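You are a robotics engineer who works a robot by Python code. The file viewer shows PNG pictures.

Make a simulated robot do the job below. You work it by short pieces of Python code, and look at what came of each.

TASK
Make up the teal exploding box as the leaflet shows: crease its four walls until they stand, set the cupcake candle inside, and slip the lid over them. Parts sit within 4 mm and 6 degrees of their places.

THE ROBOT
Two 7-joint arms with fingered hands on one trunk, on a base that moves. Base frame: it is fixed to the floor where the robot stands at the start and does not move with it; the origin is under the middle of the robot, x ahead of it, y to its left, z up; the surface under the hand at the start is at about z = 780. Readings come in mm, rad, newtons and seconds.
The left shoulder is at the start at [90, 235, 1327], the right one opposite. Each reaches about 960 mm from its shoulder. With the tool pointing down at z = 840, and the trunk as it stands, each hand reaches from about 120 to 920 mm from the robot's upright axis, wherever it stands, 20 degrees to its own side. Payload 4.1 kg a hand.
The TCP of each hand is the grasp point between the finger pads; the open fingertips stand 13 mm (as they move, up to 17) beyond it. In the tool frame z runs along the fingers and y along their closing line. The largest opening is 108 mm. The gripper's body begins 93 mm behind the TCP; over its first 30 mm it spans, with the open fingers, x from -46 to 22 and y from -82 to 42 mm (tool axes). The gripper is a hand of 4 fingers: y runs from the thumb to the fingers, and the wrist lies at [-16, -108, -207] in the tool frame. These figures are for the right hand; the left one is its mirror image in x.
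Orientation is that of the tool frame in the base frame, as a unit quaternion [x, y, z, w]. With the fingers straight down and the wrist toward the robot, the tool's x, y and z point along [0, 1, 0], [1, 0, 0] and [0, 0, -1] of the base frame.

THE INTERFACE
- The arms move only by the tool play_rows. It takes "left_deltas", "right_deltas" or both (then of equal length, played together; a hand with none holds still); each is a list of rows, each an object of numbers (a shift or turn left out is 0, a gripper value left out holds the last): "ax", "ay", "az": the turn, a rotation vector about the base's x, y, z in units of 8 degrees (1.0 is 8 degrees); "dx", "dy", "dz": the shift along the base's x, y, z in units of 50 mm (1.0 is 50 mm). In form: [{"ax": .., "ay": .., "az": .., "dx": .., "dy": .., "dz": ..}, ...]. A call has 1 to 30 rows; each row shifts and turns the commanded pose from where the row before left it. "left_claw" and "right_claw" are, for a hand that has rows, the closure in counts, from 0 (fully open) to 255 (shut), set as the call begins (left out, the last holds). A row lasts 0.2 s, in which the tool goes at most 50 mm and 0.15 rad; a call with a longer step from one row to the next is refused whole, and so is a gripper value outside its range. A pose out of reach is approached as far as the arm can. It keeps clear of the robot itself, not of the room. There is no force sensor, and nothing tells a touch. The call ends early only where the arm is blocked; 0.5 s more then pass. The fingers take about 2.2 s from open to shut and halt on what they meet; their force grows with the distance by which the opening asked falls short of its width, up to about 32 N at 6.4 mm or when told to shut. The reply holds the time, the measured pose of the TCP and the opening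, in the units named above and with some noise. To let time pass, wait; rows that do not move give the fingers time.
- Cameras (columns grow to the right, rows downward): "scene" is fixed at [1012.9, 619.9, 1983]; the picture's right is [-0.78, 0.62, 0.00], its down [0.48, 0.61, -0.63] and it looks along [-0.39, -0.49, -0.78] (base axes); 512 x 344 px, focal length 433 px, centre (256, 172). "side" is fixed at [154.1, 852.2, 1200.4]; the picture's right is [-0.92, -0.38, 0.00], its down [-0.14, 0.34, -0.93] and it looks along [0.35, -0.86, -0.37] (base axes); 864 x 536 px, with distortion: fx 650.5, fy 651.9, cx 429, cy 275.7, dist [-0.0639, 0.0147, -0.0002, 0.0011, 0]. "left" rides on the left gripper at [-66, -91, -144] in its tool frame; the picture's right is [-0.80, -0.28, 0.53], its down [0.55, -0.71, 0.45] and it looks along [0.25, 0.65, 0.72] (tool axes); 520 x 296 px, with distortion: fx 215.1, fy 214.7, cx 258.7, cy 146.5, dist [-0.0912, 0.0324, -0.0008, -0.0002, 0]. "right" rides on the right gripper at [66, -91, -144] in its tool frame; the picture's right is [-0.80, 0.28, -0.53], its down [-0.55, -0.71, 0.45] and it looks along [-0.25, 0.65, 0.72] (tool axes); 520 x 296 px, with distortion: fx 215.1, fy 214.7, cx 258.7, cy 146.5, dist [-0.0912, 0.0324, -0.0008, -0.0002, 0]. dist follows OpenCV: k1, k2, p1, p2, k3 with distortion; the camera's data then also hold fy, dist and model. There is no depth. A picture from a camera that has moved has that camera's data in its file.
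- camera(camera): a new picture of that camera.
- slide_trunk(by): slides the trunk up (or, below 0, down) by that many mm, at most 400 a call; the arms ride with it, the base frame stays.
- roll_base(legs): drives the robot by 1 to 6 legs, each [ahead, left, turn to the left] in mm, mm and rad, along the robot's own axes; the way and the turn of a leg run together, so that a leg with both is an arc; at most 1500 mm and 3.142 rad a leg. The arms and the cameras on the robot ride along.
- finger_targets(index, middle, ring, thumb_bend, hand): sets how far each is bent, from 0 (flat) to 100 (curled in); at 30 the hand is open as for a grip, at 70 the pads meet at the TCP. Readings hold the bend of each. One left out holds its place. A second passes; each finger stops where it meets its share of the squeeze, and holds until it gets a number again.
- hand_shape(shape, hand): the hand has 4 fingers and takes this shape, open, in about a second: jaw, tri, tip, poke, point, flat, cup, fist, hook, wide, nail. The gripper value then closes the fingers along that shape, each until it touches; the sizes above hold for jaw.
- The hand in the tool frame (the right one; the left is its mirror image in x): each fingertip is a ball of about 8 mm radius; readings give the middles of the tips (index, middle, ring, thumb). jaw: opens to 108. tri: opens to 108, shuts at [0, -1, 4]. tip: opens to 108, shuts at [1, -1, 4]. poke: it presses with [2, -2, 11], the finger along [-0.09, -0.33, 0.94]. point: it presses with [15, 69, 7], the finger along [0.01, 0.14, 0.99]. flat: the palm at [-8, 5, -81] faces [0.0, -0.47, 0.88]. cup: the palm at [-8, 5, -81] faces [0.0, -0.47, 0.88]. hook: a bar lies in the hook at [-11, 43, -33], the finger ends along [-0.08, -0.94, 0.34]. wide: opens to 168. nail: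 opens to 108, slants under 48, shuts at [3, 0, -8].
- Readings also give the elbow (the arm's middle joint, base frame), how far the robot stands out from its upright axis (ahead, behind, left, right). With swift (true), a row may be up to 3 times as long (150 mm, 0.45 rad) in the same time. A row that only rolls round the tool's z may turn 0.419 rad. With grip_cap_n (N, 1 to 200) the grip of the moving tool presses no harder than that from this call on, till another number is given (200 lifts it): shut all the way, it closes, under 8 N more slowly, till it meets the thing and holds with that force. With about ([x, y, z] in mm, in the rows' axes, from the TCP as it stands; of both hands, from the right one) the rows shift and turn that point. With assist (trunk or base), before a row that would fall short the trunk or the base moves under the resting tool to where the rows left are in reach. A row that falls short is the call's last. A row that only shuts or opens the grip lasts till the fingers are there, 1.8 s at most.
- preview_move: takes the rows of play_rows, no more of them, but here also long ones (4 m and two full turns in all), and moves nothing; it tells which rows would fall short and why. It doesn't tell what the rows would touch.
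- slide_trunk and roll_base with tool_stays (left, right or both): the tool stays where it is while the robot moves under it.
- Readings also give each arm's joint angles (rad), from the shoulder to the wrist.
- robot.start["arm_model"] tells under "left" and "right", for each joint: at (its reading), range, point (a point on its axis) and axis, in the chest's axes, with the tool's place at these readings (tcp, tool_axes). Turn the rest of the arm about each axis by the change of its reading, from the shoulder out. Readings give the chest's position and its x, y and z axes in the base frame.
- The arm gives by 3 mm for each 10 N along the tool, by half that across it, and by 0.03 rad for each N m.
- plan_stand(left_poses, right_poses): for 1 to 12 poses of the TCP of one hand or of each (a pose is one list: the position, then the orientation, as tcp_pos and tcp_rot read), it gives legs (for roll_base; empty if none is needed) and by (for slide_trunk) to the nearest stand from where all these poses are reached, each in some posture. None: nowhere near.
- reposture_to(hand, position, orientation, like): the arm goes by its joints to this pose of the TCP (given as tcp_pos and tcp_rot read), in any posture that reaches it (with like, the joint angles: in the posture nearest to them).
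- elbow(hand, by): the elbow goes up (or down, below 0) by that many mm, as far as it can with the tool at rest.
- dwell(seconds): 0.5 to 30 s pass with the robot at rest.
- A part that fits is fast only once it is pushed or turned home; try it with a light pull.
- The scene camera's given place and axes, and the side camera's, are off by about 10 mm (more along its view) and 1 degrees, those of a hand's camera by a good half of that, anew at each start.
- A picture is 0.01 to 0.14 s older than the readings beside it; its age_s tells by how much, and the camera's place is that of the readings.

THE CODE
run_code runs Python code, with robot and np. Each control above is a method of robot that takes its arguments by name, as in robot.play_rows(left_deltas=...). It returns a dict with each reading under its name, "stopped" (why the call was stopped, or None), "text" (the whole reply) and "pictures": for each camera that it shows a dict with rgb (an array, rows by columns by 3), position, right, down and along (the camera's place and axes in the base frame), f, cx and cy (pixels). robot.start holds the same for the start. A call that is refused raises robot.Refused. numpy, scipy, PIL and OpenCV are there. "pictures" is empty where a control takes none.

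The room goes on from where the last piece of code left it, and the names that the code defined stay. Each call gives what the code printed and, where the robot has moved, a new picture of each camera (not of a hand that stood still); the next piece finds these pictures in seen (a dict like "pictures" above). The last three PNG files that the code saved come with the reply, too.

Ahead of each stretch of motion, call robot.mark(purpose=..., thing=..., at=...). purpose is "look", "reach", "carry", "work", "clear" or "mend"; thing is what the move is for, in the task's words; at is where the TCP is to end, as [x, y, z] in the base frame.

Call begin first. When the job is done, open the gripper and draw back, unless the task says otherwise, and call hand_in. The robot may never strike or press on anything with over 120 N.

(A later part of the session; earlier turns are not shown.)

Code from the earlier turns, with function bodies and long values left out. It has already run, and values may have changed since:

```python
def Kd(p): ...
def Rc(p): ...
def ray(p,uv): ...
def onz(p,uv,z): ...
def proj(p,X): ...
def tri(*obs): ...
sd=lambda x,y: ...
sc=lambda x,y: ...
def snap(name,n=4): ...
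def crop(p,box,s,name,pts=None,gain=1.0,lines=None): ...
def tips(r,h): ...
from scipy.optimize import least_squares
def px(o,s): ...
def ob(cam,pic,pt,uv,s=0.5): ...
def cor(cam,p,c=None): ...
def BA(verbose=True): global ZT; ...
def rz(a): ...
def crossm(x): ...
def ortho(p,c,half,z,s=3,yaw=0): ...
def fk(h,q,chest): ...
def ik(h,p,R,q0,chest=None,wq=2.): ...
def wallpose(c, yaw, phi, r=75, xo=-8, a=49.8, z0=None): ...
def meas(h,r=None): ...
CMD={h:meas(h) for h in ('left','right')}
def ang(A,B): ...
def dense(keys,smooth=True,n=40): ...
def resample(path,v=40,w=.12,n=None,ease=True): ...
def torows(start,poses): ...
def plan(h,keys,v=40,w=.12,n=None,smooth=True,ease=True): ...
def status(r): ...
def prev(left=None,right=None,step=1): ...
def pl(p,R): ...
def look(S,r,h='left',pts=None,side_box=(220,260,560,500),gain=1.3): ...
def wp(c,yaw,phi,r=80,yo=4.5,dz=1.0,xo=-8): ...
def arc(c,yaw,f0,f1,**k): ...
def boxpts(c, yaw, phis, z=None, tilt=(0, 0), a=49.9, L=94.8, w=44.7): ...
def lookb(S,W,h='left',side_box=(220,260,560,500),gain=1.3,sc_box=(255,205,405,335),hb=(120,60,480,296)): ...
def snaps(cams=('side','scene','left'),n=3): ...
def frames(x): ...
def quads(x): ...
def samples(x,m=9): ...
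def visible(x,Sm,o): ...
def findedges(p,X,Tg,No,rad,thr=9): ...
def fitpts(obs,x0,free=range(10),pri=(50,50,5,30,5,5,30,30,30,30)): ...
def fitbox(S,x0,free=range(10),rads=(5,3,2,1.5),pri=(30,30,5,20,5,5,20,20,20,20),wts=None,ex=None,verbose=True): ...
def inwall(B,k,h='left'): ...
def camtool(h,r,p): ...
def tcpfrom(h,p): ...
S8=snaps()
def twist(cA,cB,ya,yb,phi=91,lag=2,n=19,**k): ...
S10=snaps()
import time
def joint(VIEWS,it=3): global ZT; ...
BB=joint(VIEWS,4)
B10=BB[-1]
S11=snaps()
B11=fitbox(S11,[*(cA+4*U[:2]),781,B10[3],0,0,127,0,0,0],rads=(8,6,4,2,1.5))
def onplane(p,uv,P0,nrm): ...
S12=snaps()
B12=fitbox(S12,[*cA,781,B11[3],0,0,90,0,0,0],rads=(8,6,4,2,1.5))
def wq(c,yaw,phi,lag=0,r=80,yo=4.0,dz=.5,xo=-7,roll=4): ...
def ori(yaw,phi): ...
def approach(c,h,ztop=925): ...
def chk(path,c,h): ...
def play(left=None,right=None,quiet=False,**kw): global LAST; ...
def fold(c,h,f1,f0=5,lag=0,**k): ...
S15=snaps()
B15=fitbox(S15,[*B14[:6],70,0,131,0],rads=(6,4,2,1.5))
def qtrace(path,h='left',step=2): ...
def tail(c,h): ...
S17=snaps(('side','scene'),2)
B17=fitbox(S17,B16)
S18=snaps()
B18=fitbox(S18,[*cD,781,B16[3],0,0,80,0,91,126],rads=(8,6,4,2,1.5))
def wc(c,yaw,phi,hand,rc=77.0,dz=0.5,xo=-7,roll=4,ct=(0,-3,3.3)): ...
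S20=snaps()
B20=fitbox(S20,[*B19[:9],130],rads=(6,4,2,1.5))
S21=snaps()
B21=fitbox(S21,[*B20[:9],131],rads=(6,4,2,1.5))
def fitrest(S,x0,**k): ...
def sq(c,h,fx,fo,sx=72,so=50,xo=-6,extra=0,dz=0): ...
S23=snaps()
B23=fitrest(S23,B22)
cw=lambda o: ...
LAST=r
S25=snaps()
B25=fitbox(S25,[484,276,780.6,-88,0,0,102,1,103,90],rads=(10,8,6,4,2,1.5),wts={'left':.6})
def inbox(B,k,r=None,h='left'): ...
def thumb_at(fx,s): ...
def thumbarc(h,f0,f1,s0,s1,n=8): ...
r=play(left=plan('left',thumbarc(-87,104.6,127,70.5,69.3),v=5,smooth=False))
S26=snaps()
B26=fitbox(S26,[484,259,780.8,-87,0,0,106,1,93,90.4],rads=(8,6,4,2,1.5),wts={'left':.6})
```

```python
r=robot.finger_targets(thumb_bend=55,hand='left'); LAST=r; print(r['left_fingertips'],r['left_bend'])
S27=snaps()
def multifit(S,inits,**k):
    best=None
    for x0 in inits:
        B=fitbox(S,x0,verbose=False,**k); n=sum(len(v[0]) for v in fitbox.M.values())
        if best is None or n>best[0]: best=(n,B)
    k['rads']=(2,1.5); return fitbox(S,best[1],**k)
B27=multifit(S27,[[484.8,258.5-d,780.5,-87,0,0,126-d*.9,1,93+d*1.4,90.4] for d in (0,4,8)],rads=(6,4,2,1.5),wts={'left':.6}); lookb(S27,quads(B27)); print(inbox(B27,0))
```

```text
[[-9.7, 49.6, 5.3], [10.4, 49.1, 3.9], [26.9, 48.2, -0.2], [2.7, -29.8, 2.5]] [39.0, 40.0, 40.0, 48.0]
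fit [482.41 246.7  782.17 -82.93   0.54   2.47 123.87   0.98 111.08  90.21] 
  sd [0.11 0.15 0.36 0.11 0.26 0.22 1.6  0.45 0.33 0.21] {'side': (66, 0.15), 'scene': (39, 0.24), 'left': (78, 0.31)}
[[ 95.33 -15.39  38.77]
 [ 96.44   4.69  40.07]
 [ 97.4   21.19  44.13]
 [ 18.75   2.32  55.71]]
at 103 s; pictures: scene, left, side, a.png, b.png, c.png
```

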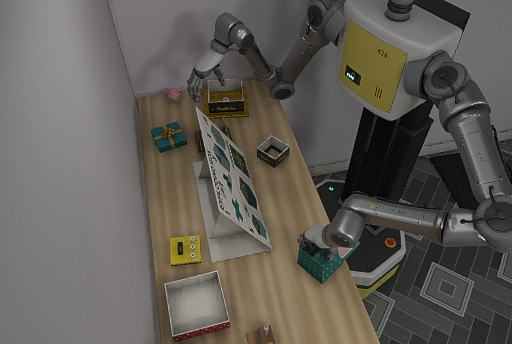

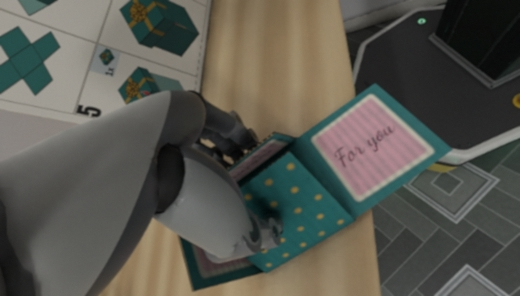

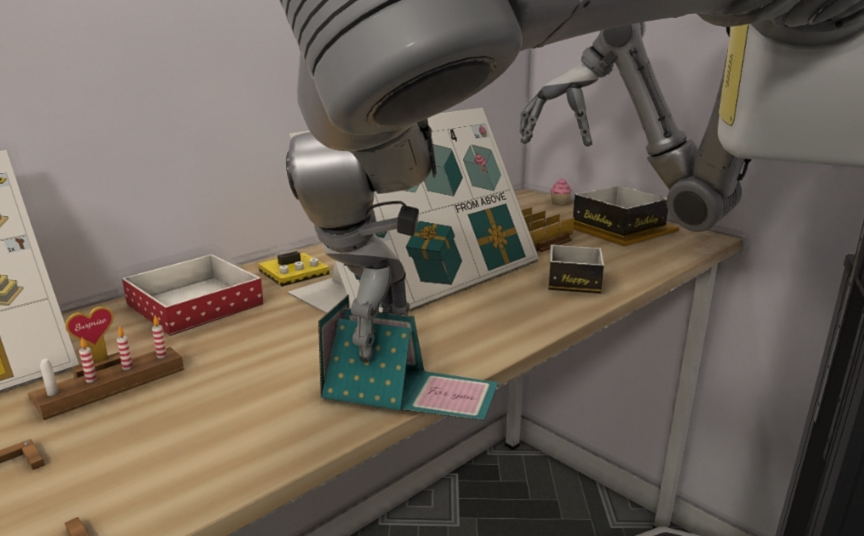

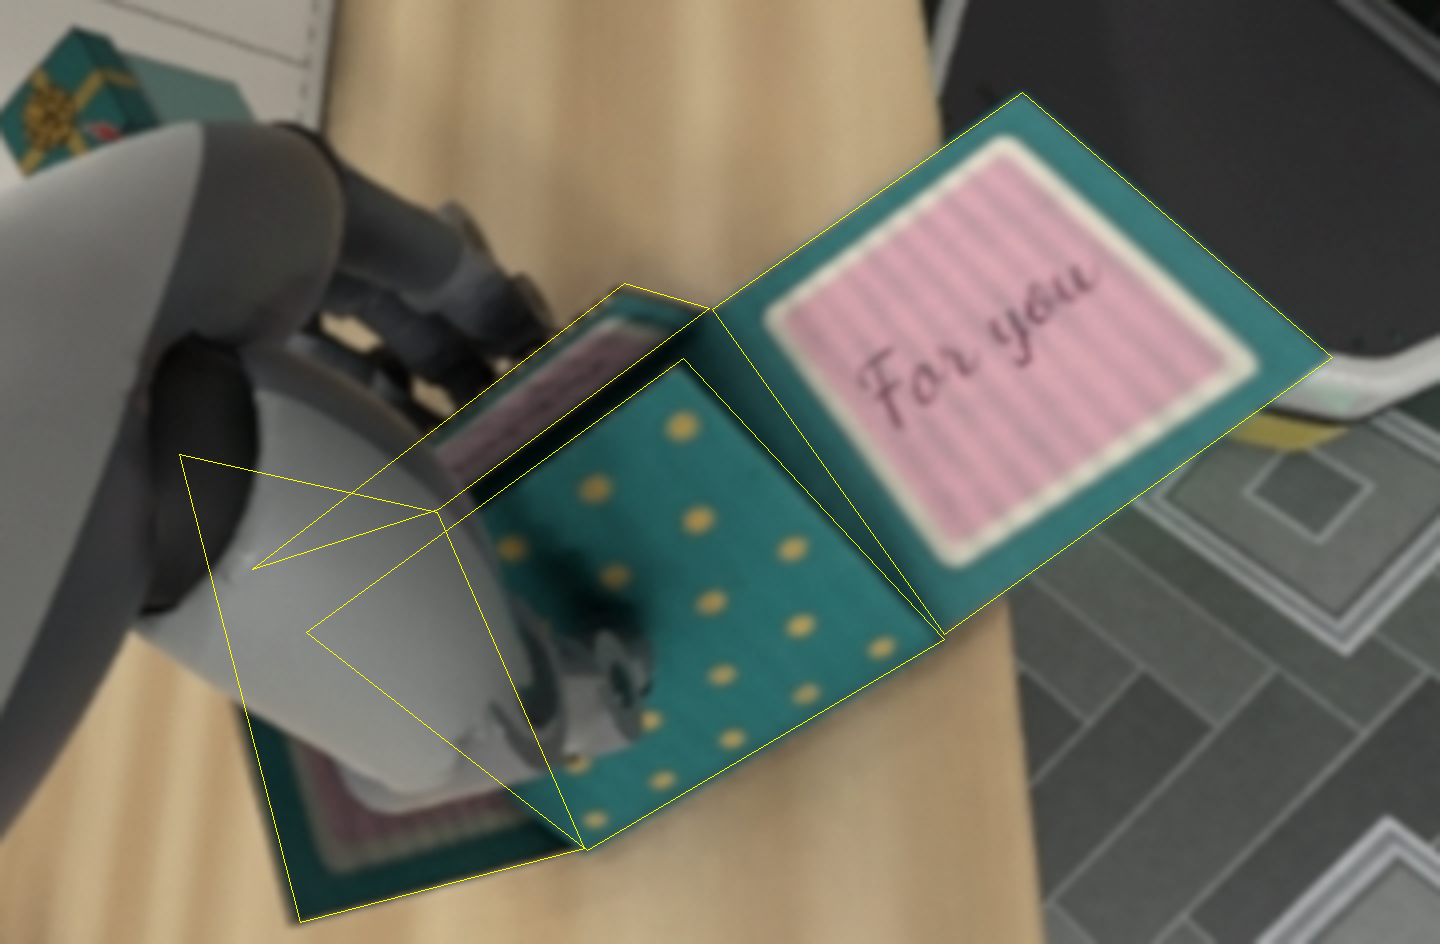

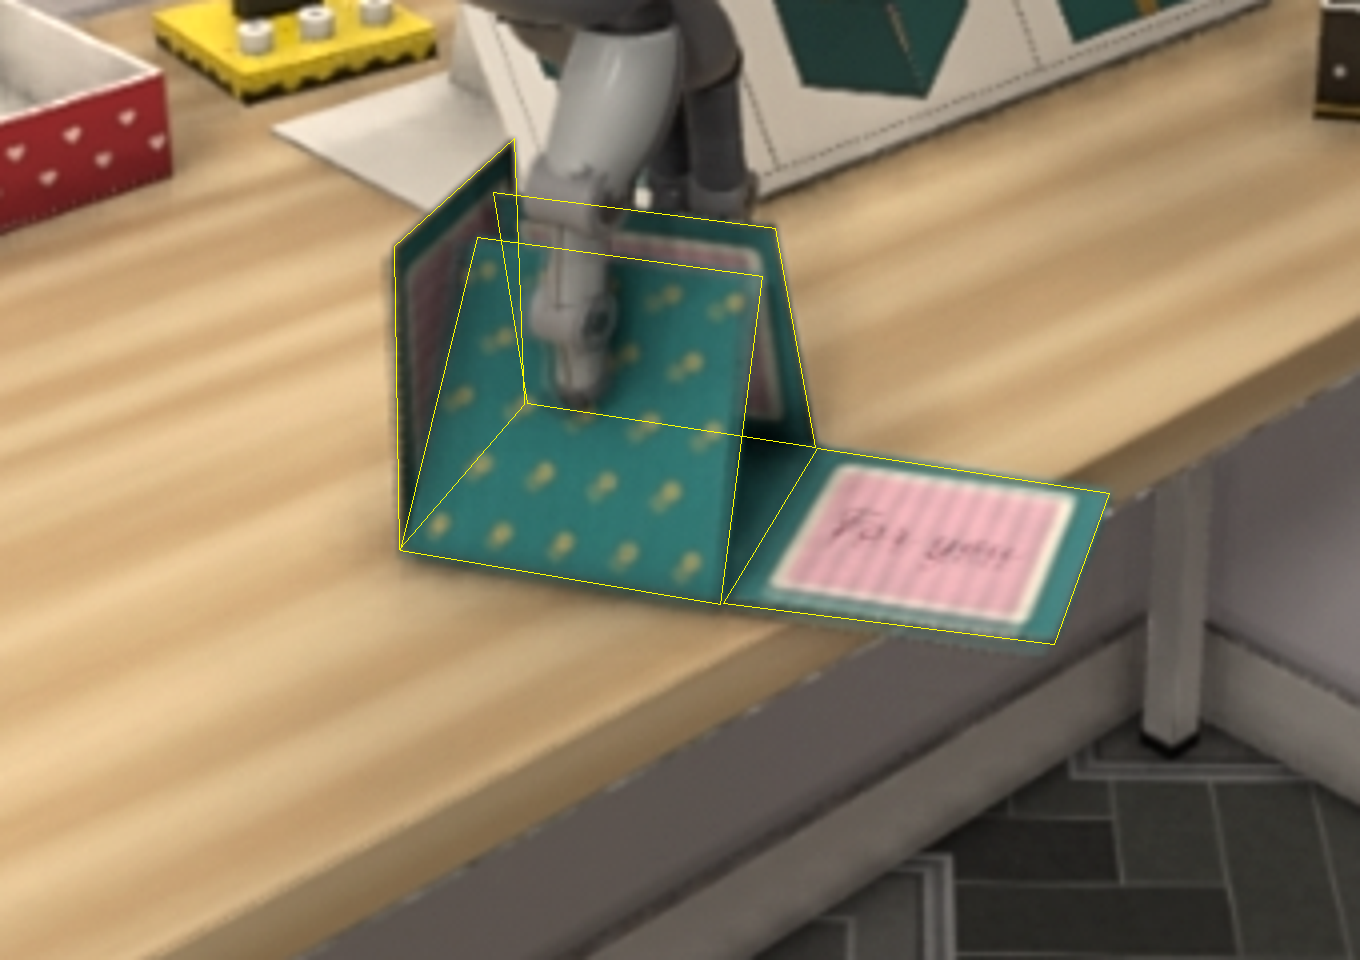

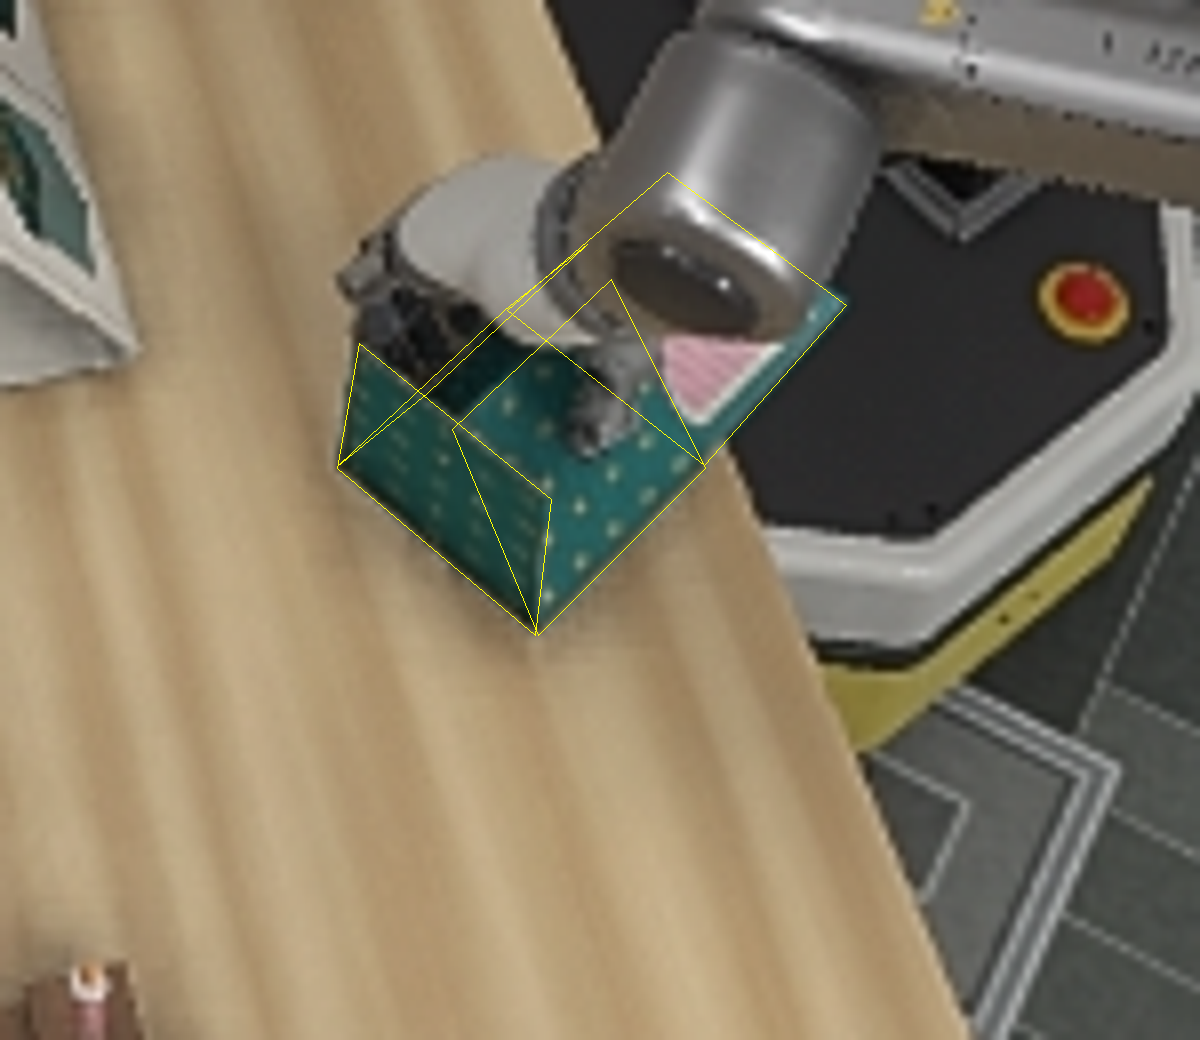

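```python
S27=snaps()
B27=multifit(S27,[[482.4,246.7,781.5,-83,0,1.5,a,1,111,90.2] for a in (118,123)],rads=(6,4,2,1.5),wts={'left':.6}); lookb(S27,quads(B27)); print(inbox(B27,0))
```

```text
fit [482.04 246.71 782.29 -82.92   0.16   2.54 121.4    1.16 111.35  90.03] 
  sd [0.14 0.15 0.24 0.1  0.28 0.2  1.45 0.47 0.25 0.18] {'side': (91, 0.23), 'scene': (38, 0.24), 'left': (82, 0.47)}
[[ 95.35 -15.28  38.59]
 [ 96.46   4.79  40.03]
 [ 97.41  21.27  44.2 ]
 [ 18.74   2.32  55.57]]
at 103 s; pictures: a.png, b.png, c.png
```

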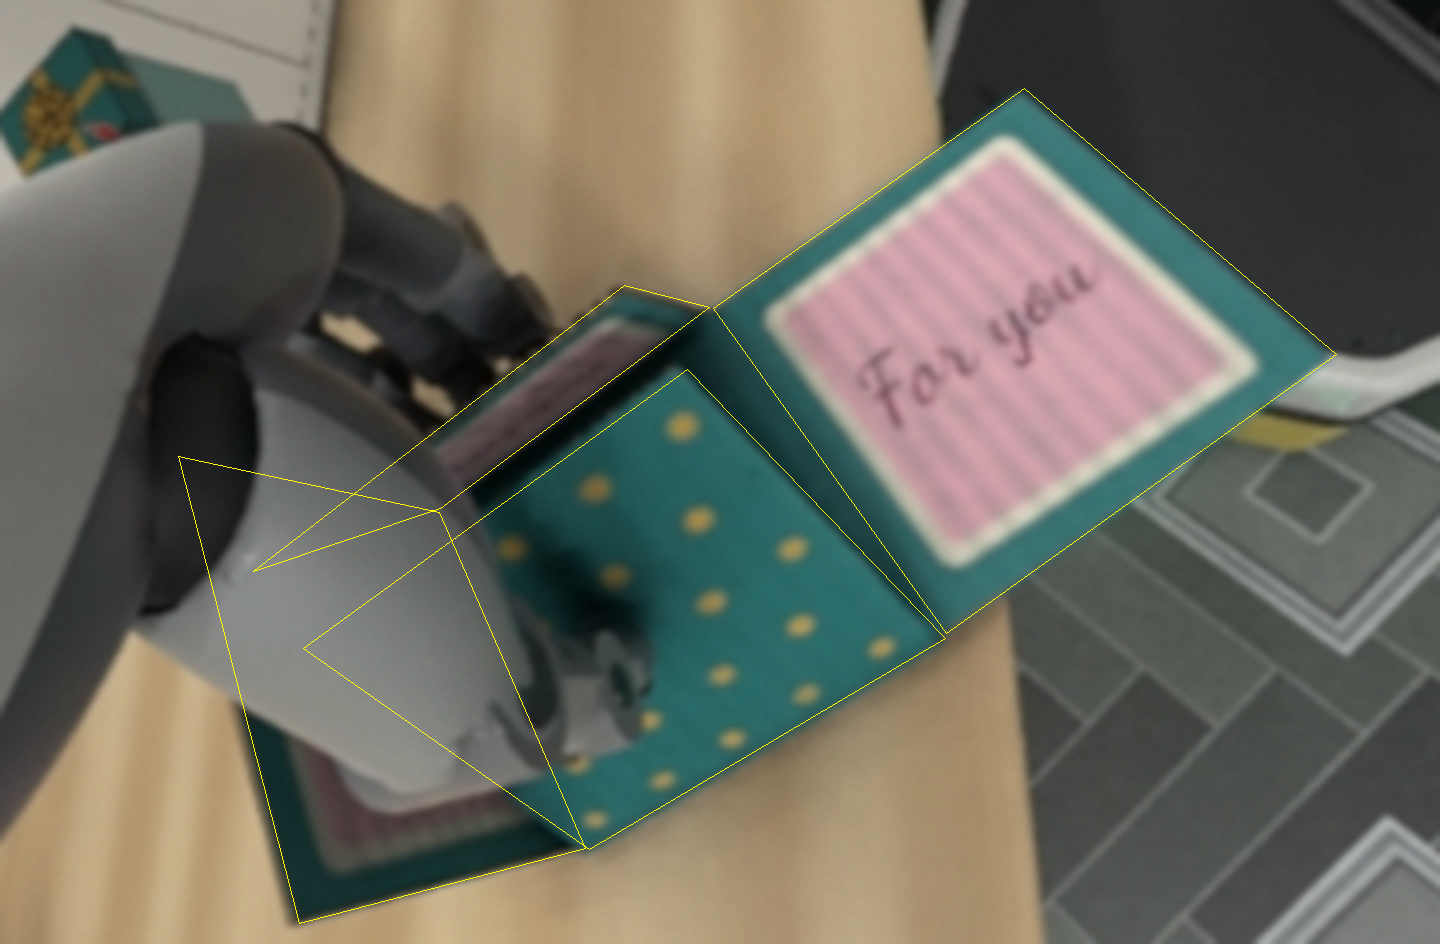

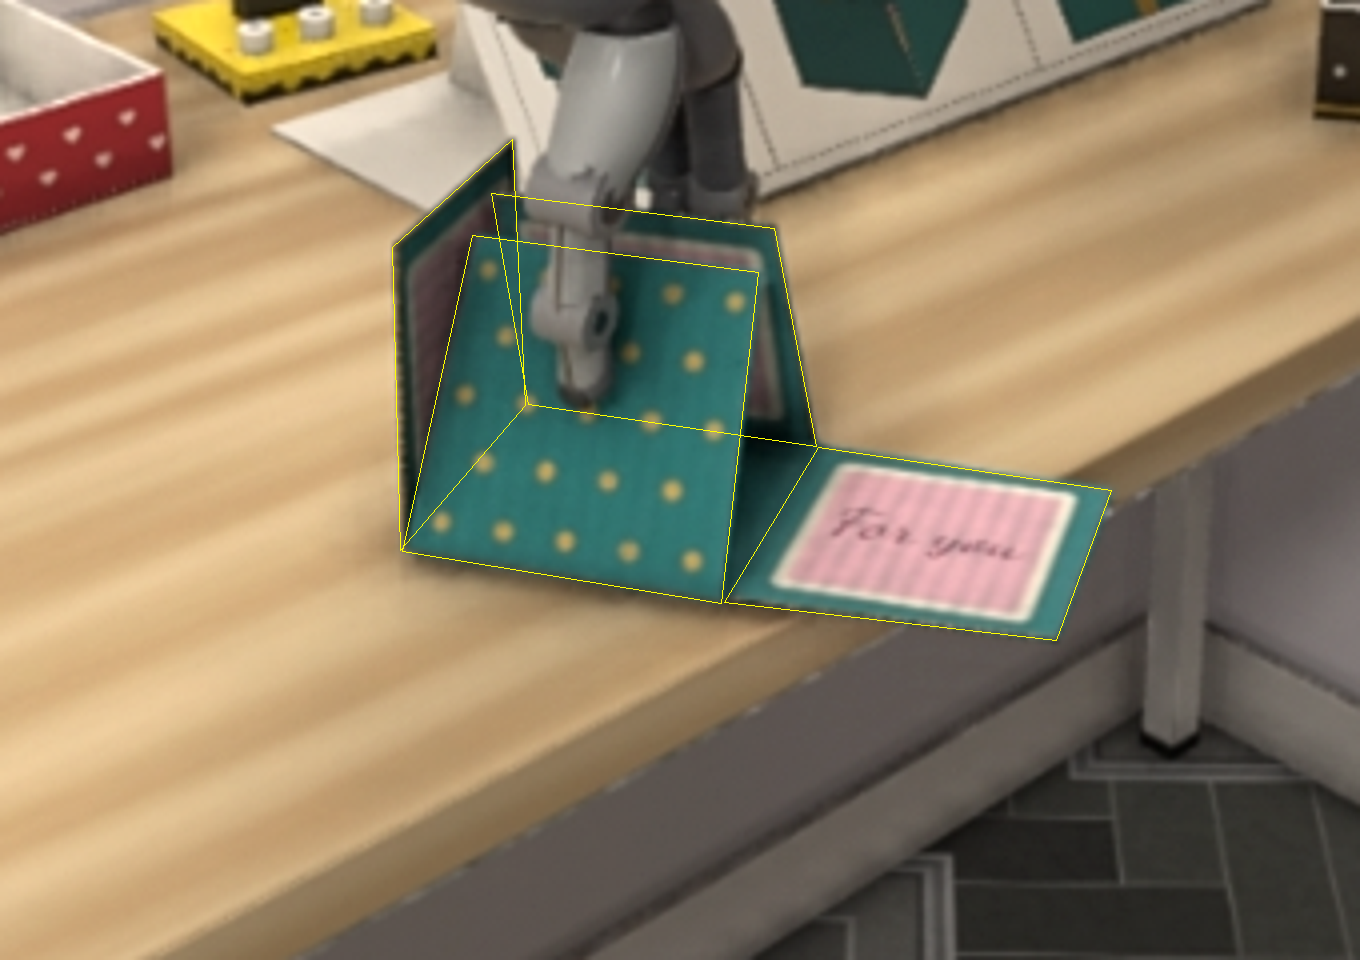

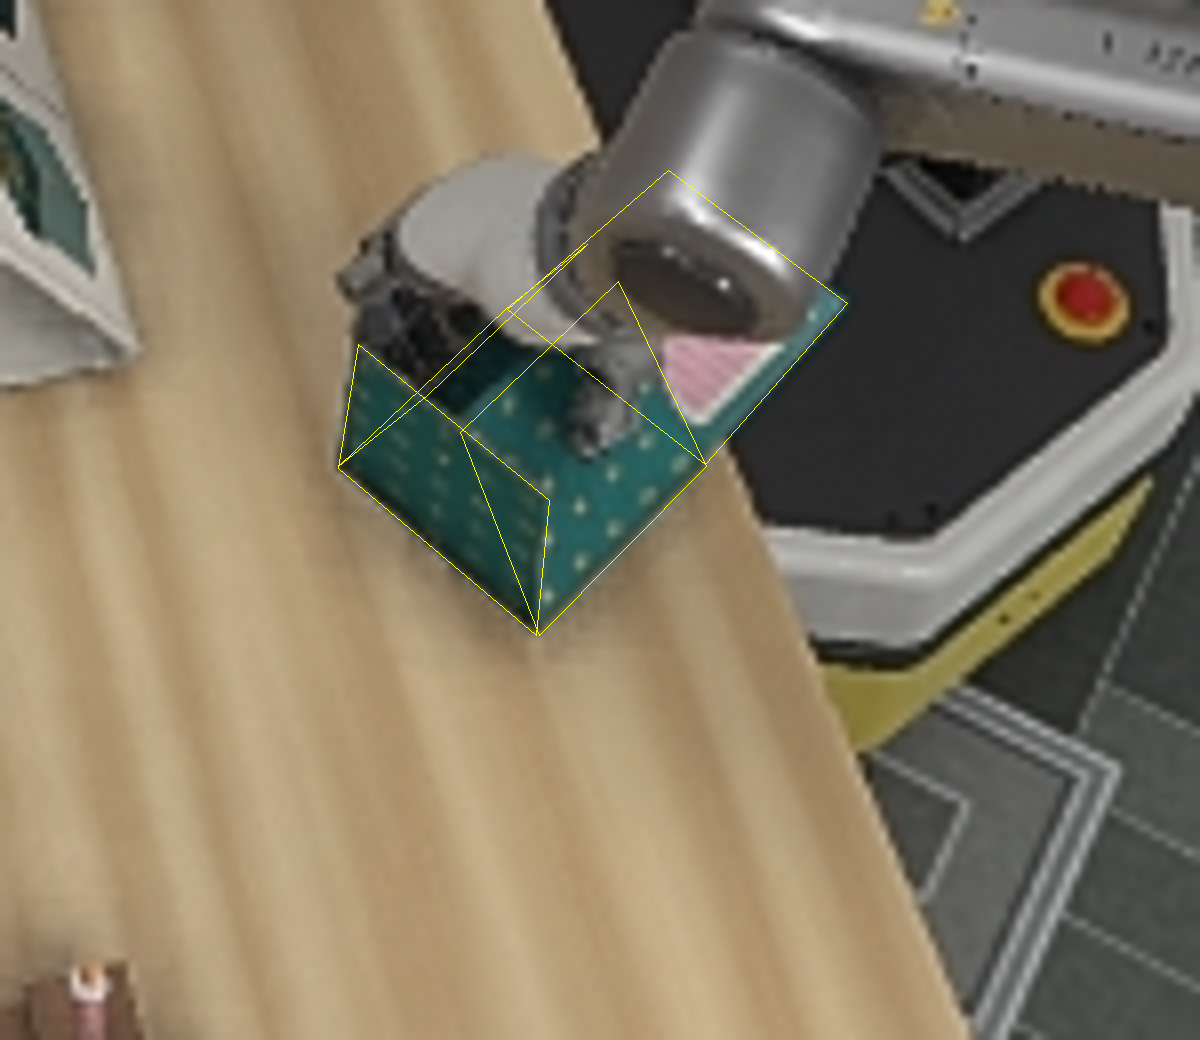

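```python
from scipy.ndimage import gaussian_filter, maximum_filter
def blobs(p):
    im=p['rgb'].astype(float); R_=im[...,0]; G_=im[...,1]; B_=im[...,2]
    y=(R_+G_)/2-B_+.5*R_; s=gaussian_filter(y,.8)-gaussian_filter(y,3.)
    from scipy.ndimage import median_filter
    tl=median_filter((G_-R_)/(G_+R_+10),9)
    ys,xs=np.where((s==maximum_filter(s,5))&(s>3)&(tl>.22)&(R_>B_*.8)); out=[]
    for a,b in zip(ys,xs):
        if not(3<a<s.shape[0]-4 and 3<b<s.shape[1]-4): continue
        w=np.maximum(s[a-2:a+3,b-2:b+3]-.35*s[a,b],0); g=np.arange(-2,3)
        out.append((b+(w.sum(0)@g)/w.sum(),a+(w.sum(1)@g)/w.sum()))
    return np.array(out).reshape(-1,2)
def walldots(cam,p,B,k):
    H,d,l,n=frames(B)[2][k]; q=cor(cam,p); o=[]
    for uv in blobs(p):
        X=onplane(q,uv,H-.5*n,n)-H
        if 3<X@d<93 and abs(X@l)<45: o.append((X@d,X@l))
    o=np.array(o); return o[np.lexsort((o[:,1],(o[:,0]/8).round()))].round(1).tolist()
print('A',walldots('side',S23['side'],B23,0)); print('A',walldots('side',S8['side'],BB[5],0))
print('C',walldots('side',S17['side'],B17,2)); print('D',walldots('left',S20['left'],B20,3)); print('D',walldots('side',S18['side'],B18,3))
```

```text
A [[9.7, -38.8], [9.8, -19.5], [9.9, 0.1], [9.8, 19.4], [9.9, 38.8], [28.4, -29.2], [28.5, -9.6], [28.5, 9.8], [28.5, 29.3], [47.2, -38.6], [47.2, -19.5], [47.2, 0.1], [47.2, 19.4], [47.3, 38.7], [66.1, -29.2], [66.1, -9.7], [66.1, 9.7], [66.1, 29.4], [84.7, -38.6], [84.8, -19.5], [84.9, 0.2], [84.9, 19.5], [85.0, 38.6]]
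A [[9.1, -38.4], [9.2, -19.3], [9.1, 0.4], [9.2, 19.8], [9.2, 39.3], [28.0, -29.2], [28.1, -9.4], [28.1, 10.0], [28.1, 29.6], [46.9, -38.4], [46.9, -19.5], [46.9, 0.2], [46.9, 19.5], [47.0, 38.9], [65.8, -29.5], [65.7, -9.6], [65.8, 9.7], [65.9, 29.4], [85.1, 19.4], [84.8, 38.7]]
C [[10.1, -39.0], [10.2, -19.2], [10.3, -0.0], [10.2, 19.7], [10.3, 39.0], [28.3, -29.4], [29.0, -9.7], [29.0, 9.8], [29.1, 29.3], [47.7, -38.9], [47.7, -19.3], [47.7, 0.1], [47.8, 19.8], [47.9, 38.8], [66.5, -29.4], [66.6, -9.7], [66.7, 9.8], [66.7, 29.3], [85.3, -38.8], [85.3, -19.3], [85.4, 0.0], [85.4, 19.8], [85.4, 38.7]]
D [[10.8, -38.8], [10.8, 0.2], [10.7, 38.8], [20.0, -19.3], [19.8, 19.4], [29.8, -38.7], [29.5, -0.1], [29.5, 38.6], [39.5, -19.5], [39.2, 19.3], [49.3, -38.8], [58.7, -19.8]]
D [[10.0, -38.7], [10.1, -0.2], [10.1, 38.3], [19.1, -19.7], [19.3, 19.0], [28.4, -38.5], [28.6, -0.4], [38.3, -19.8], [39.2, 26.3], [47.8, -38.6], [57.2, -20.0], [64.2, -5.1], [60.3, 22.1], [81.7, 18.3], [77.0, 43.4]]
at 103 s; pictures: none, as the robot has not moved
```

```python
DOT={0:[(9.6+18.8*i,19.4*j) for i in range(5) for j in ((-2,-1,0,1,2) if i%2==0 else (-1.5,-.5,.5,1.5))],1:[(9.6+9.4*i,19.4*j) for i in range(9) for j in ((-2,0,2) if i%2==0 else (-1,1))]}
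def dots(x):
    F=frames(x)[2]
    return np.array([np.r_[H+s*d+u*l-.5*n,0,0,0,0,0,0,-n,k,1] for k,(H,d,l,n) in enumerate(F) for s,u in DOT[k%2]])
def fitbox(S,x0,free=range(10),rads=(5,3,2,1.5),pri=(30,30,5,20,5,5,20,20,20,20),wts=None,ex=None,verbose=True):
    x=np.array(x0,float); x0=x.copy(); free=list(free); PP={k:cor(k,p) for k,p in S.items()}; wts=wts or {}
    for k,p in S.items():
        if 'blobs' not in p: p['blobs']=blobs(p)
    for rad in rads:
        Sm=samples(x); Dm=dots(x); M={}; MD={}
        for k,p in PP.items():
            v=visible(x,Sm,p['position'])&(((Sm[:,:3]-p['position'])@p['along'])>20); rk=rad*(.6 if k=='scene' and rad>2 else 1)
            ok,uv,n=findedges(p,Sm[:,:3],Sm[:,3:6],Sm[:,6:9],rk); ok&=v
            if ex is not None: ok&=ex(k,Sm)
            M[k]=(np.where(ok)[0],uv[ok],n[ok])
            bl=S[k]['blobs']
            if len(bl):
                u=proj(p,Dm[:,:3]); D=np.linalg.norm(u[:,None]-bl[None],axis=2); j=D.argmin(1)
                ok=visible(x,Dm,p['position'])&(D.min(1)<min(rk,6 if k!='scene' else 2)*1.1)
                MD[k]=(np.where(ok)[0],bl[j[ok]])
        def res(y,det=False):
            z=x.copy(); z[free]+=y; X=samples(z)[:,:3]; XD=dots(z)[:,:3]
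            r={k:((proj(PP[k],X[i])-uv)*n).sum(1) for k,(i,uv,n) in M.items() if len(i)}
            r.update({k+'.':1.5*(proj(PP[k],XD[i])-uv).ravel() for k,(i,uv) in MD.items() if len(i)})
            if det: return r
            return np.concatenate([v*wts.get(k.strip('.'),1)/.4 for k,v in r.items()]+[((z-x0)/np.array(pri))[free]])
        jac=lambda y:(lambda r0:np.stack([(res(y+.01*e)-r0)/.01 for e in np.eye(len(y))],1))(res(y))
        s=least_squares(res,np.zeros(len(free)),jac=jac,loss='soft_l1',xtol=1e-3,ftol=1e-4); x[free]+=s.x
    if verbose:
        sd_=np.zeros(10); sd_[free]=np.sqrt(np.diag(np.linalg.inv(s.jac.T@s.jac)))
        print('fit',x,'\n  sd',sd_,{k:(len(v),round(float(np.median(np.abs(v))),2)) for k,v in res(0*s.x,True).items()})
    fitbox.M={**M,**{k+'.':v for k,v in MD.items()}}
    return x
W={'left':.6}
for nm,S,B in [('A peak1',S8,BB[5]),('A rest1',S10,B10),('A peak2',S11,B11),('A rest2',S12,B12),('C peak',S15,B15),('C rest',S17,B17),('D peak',S21,B21),('rest',S23,B23),('now',S27,B27)]:
    print(nm); Bn=fitbox(S,B,rads=(3,2,1.5),wts=W)
B27=Bn
```

```text
A peak1
fit [481.94 273.38 783.56 -13.79   0.31   2.99 122.87   1.4    2.92   0.71] 
  sd [0.07 0.08 0.11 0.04 0.1  0.1  0.15 0.22 0.22 0.19] {'side': (138, 0.17), 'scene': (94, 0.09), 'left': (140, 0.31), 'side.': (40, 0.12), 'left.': (16, 0.37)}
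A rest1
fit [ 483.03  275.38  780.58 -183.86    0.06   -0.18   83.5     0.98    1.11    0.43] 
  sd [0.09 0.12 0.12 0.06 0.11 0.1  0.17 0.22 0.25 0.23] {'side': (196, 0.15), 'scene': (78, 0.08), 'left': (76, 0.68)}
A peak2
fit [ 490.11  275.38  785.27 -181.45    4.41    0.83  130.05    4.64    1.62    0.29] 
  sd [0.08 0.09 0.15 0.05 0.13 0.15 0.24 0.23 0.3  0.29] {'side': (128, 0.23), 'scene': (102, 0.12), 'left': (124, 0.48), 'scene.': (38, 0.19), 'left.': (16, 0.59)}
A rest2
fit [ 481.78  274.58  780.54 -180.6     0.07   -0.4    91.13    1.78    0.84    0.74] 
  sd [0.08 0.1  0.11 0.05 0.13 0.11 0.14 0.24 0.27 0.24] {'side': (189, 0.19), 'scene': (81, 0.09), 'left': (87, 0.47), 'left.': (18, 0.98)}
C peak
fit [ 482.51  274.53  781.29 -180.17   -0.01   -0.42   66.15    1.    131.59    0.5 ] 
  sd [0.07 0.08 0.1  0.04 0.1  0.1  0.24 0.18 0.15 0.23] {'side': (132, 0.24), 'scene': (64, 0.09), 'left': (126, 0.21), 'side.': (38, 0.17), 'left.': (26, 0.3)}
C rest
fit [ 485.2   273.86  780.51 -266.01    0.07   -0.06   80.45    1.31   91.08    1.33] 
  sd [0.11 0.17 0.16 0.08 0.1  0.11 0.33 0.25 0.24 0.22] {'side': (147, 0.14), 'scene': (93, 0.13), 'side.': (46, 0.17)}
D peak
fit [ 487.12  274.71  780.71 -266.13   -0.1     0.05   80.12    0.35   91.35  133.37] 
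  sd [0.08 0.09 0.09 0.05 0.09 0.1  0.2  0.22 0.15 0.22] {'side': (99, 0.28), 'scene': (66, 0.1), 'left': (80, 0.2), 'side.': (60, 0.17), 'left.': (24, 0.44)}
rest
fit [484.41 274.03 780.07 -87.13  -0.17   0.07  80.72   1.64  90.38  89.93] 
  sd [0.09 0.14 0.1  0.07 0.08 0.11 0.19 0.19 0.19 0.1 ] {'side': (142, 0.18), 'scene': (32, 0.07), 'left': (74, 0.23), 'side.': (46, 0.11), 'left.': (12, 0.1)}
now
fit [481.95 246.89 783.08 -82.78   0.24   2.93 123.94   0.61 111.88  90.4 ] 
  sd [0.11 0.13 0.15 0.09 0.14 0.18 0.38 0.36 0.22 0.16] {'side': (91, 0.27), 'scene': (37, 0.21), 'left': (80, 0.5), 'side.': (38, 0.21), 'scene.': (12, 0.34), 'left.': (8, 1.3)}
at 103 s; pictures: none, as the robot has not moved
```

```python
p,R=CMD['left']
r=play(left=plan('left',[(p+[0,0,-7],R)],n=4)); print(r['left_fingertips'],r['left_bend'])
S28=snaps()
B28=multifit(S28,[[482,246.7+d,780.7,-83,0,0,a,1,c,90.2] for a,c,d in ((126,112,0),(130,112,0),(128,108,3),(124,114,-2))],rads=(5,3,2,1.5),wts=W); lookb(S28,quads(B28)); print(inbox(B28,0))
```

```text
t=103.9 stopped=None
 left [480.4 245.9 827.2] err [ 0.76 -1.08 -0.88] rot err [-0.14  0.18  0.36] open 63.1 q [0.937, 1.208, -1.449, 2.143, 1.314, -0.782, -0.394] elbow [298.4, 553.6, 1204.1]
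 right [ 417.1 -434.7  976.3] err [-1.5  0.   0.1] rot err [-0.08  0.08  0.  ] open 107.5 q [0.072, 0.349, 0.464, 2.515, 0.574, -2.012, 0.045] elbow [127.9, -383.8, 903.2] 
 chest [2.8, 1.5, 1254.8]
[[-9.7, 49.6, 5.3], [10.4, 49.1, 3.9], [26.9, 48.2, -0.2], [1.7, -27.8, 1.7]] [39.0, 40.0, 40.0, 53.0]
fit [482.61 246.43 781.03 -84.31  -0.21   0.23 120.57   0.74 114.49  90.48] 
  sd [0.08 0.12 0.13 0.08 0.14 0.13 0.38 0.28 0.19 0.13] {'side': (96, 0.17), 'scene': (43, 0.32), 'left': (74, 0.3), 'side.': (38, 0.16), 'scene.': (10, 0.6), 'left.': (6, 0.61)}
[[ 97.05 -13.93  30.12]
 [ 97.64   6.16  31.61]
 [ 98.29  22.65  35.82]
 [ 22.81   0.33  50.59]]
at 104 s; pictures: scene, left, side, a.png, b.png, c.png
```

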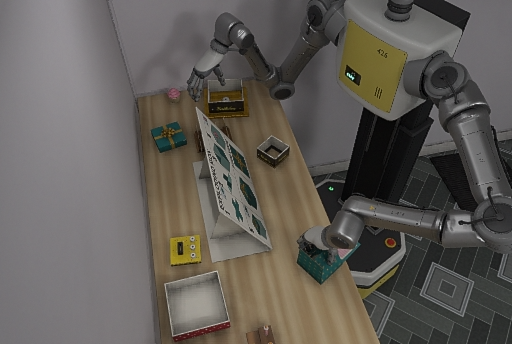

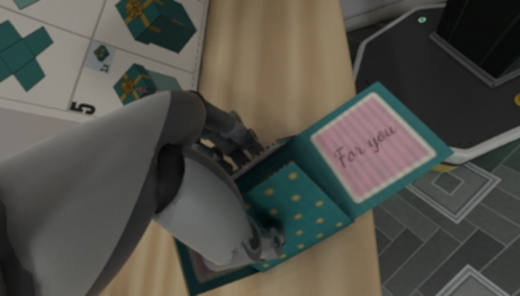

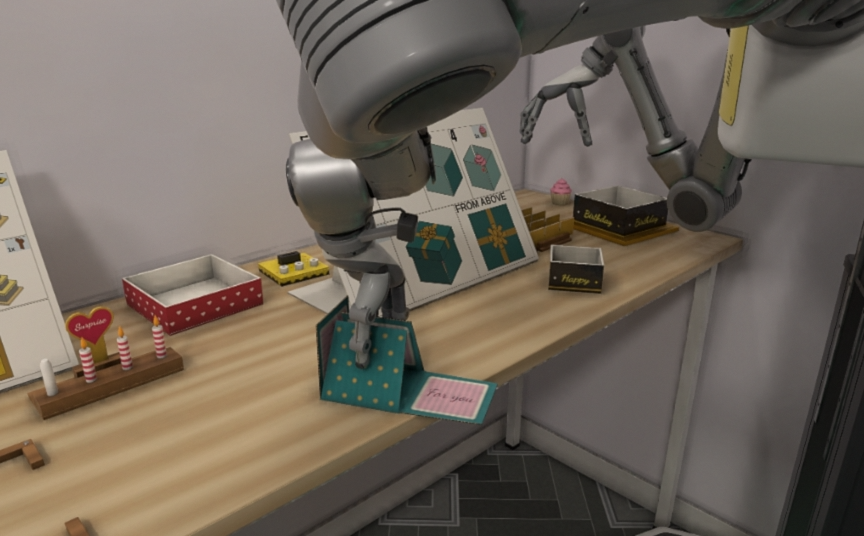

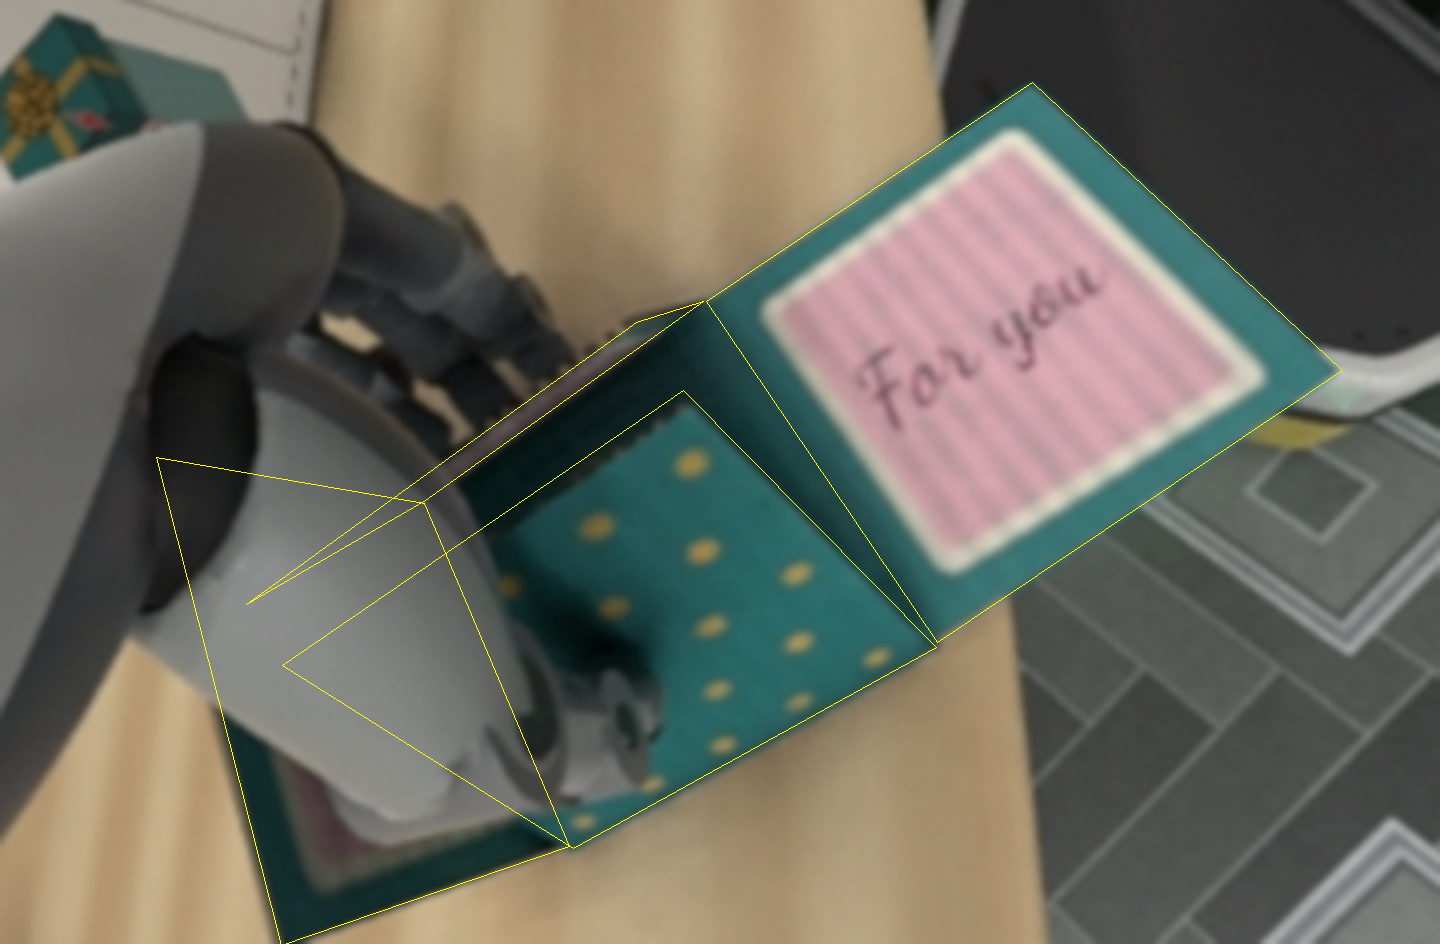

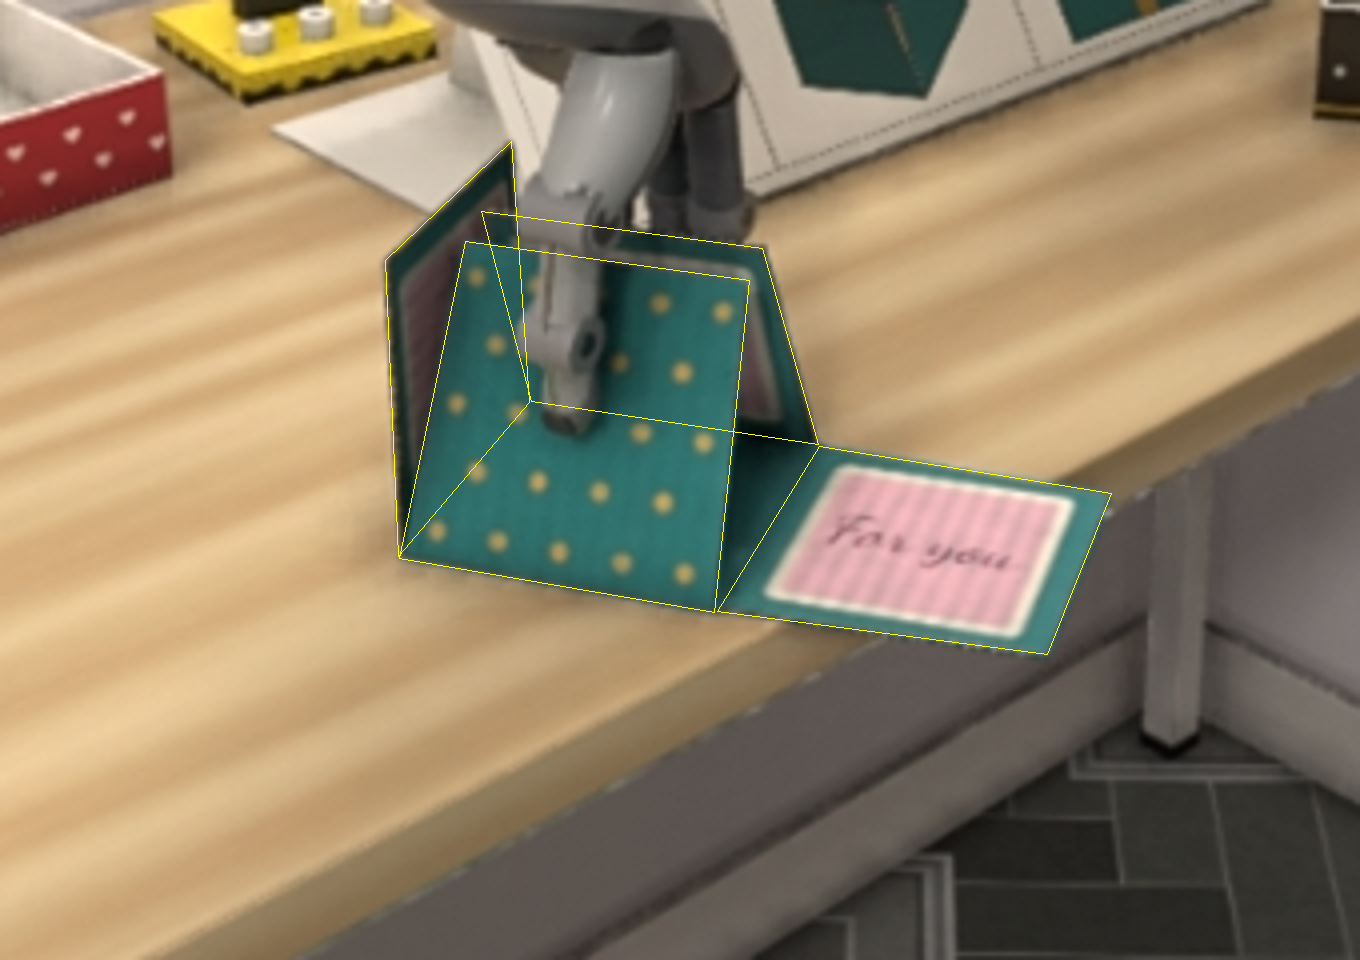

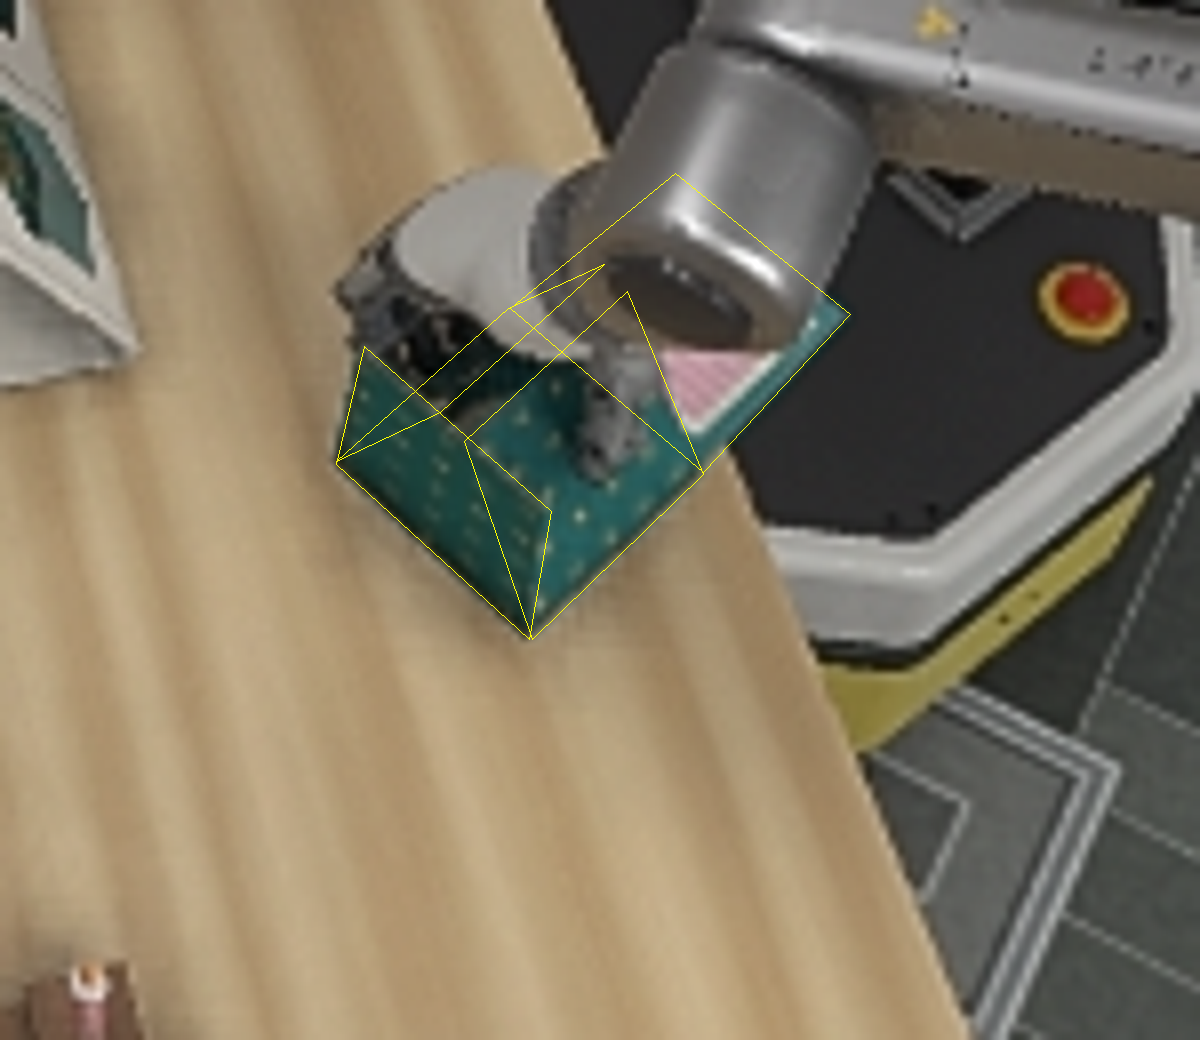

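```python
r=robot.finger_targets(thumb_bend=60,hand='left'); LAST=r; print(r['left_fingertips'],r['left_bend'])
p,R=CMD['left']
r=play(left=plan('left',[(p+1.5*rz(-84)[:,0]+[0,0,-2],R)],n=3)); print(r['left_fingertips'],r['left_bend'])
time.sleep(1.0)
S29=snaps()
B29=multifit(S29,[[482.6,246.4+d,780.9,-84,0,0,a,1,c,90.3] for a,c,d in ((127,112,0),(131,112,0),(125,117,-3),(122,120,-6))],rads=(5,3,2,1.5),wts=W); lookb(S29,quads(B29)); print(inbox(B29,0))
```

```text
[[-9.7, 49.6, 5.3], [10.4, 49.1, 3.9], [26.9, 48.2, -0.2], [1.2, -22.0, 0.8]] [39.0, 40.0, 40.0, 56.0]
t=106.7 stopped=None
 left [480.4 245.5 826.4] err [0.6  0.01 0.32] rot err [-0.14  0.09  0.12] open 58.0 q [0.937, 1.203, -1.449, 2.14, 1.312, -0.782, -0.393] elbow [299.1, 550.3, 1202.3]
 right [ 417.  -434.7  976.3] err [-1.6  0.   0.1] rot err [-0.08  0.08  0.  ] open 107.5 q [0.072, 0.349, 0.464, 2.515, 0.574, -2.012, 0.045] elbow [127.9, -383.8, 903.2] 
 chest [2.7, 1.5, 1254.8]
[[-9.7, 49.6, 5.3], [10.4, 49.1, 3.9], [26.9, 48.2, -0.2], [0.5, -22.6, 2.0]] [39.0, 40.0, 40.0, 57.0]
fit [482.76 244.42 780.7  -83.57   0.06   0.   130.02   0.73 114.85  90.37] 
  sd [0.09 0.11 0.14 0.08 0.16 0.14 0.65 0.35 0.21 0.16] {'side': (85, 0.23), 'scene': (37, 0.12), 'left': (78, 0.52), 'side.': (28, 0.12), 'scene.': (14, 0.52), 'left.': (4, 0.86)}
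[[ 95.31 -14.53  29.52]
 [ 96.26   5.55  30.94]
 [ 97.21  22.04  35.1 ]
 [ 26.34  -0.42  48.79]]
at 109 s; pictures: scene, left, side, a.png, b.png, c.png
```

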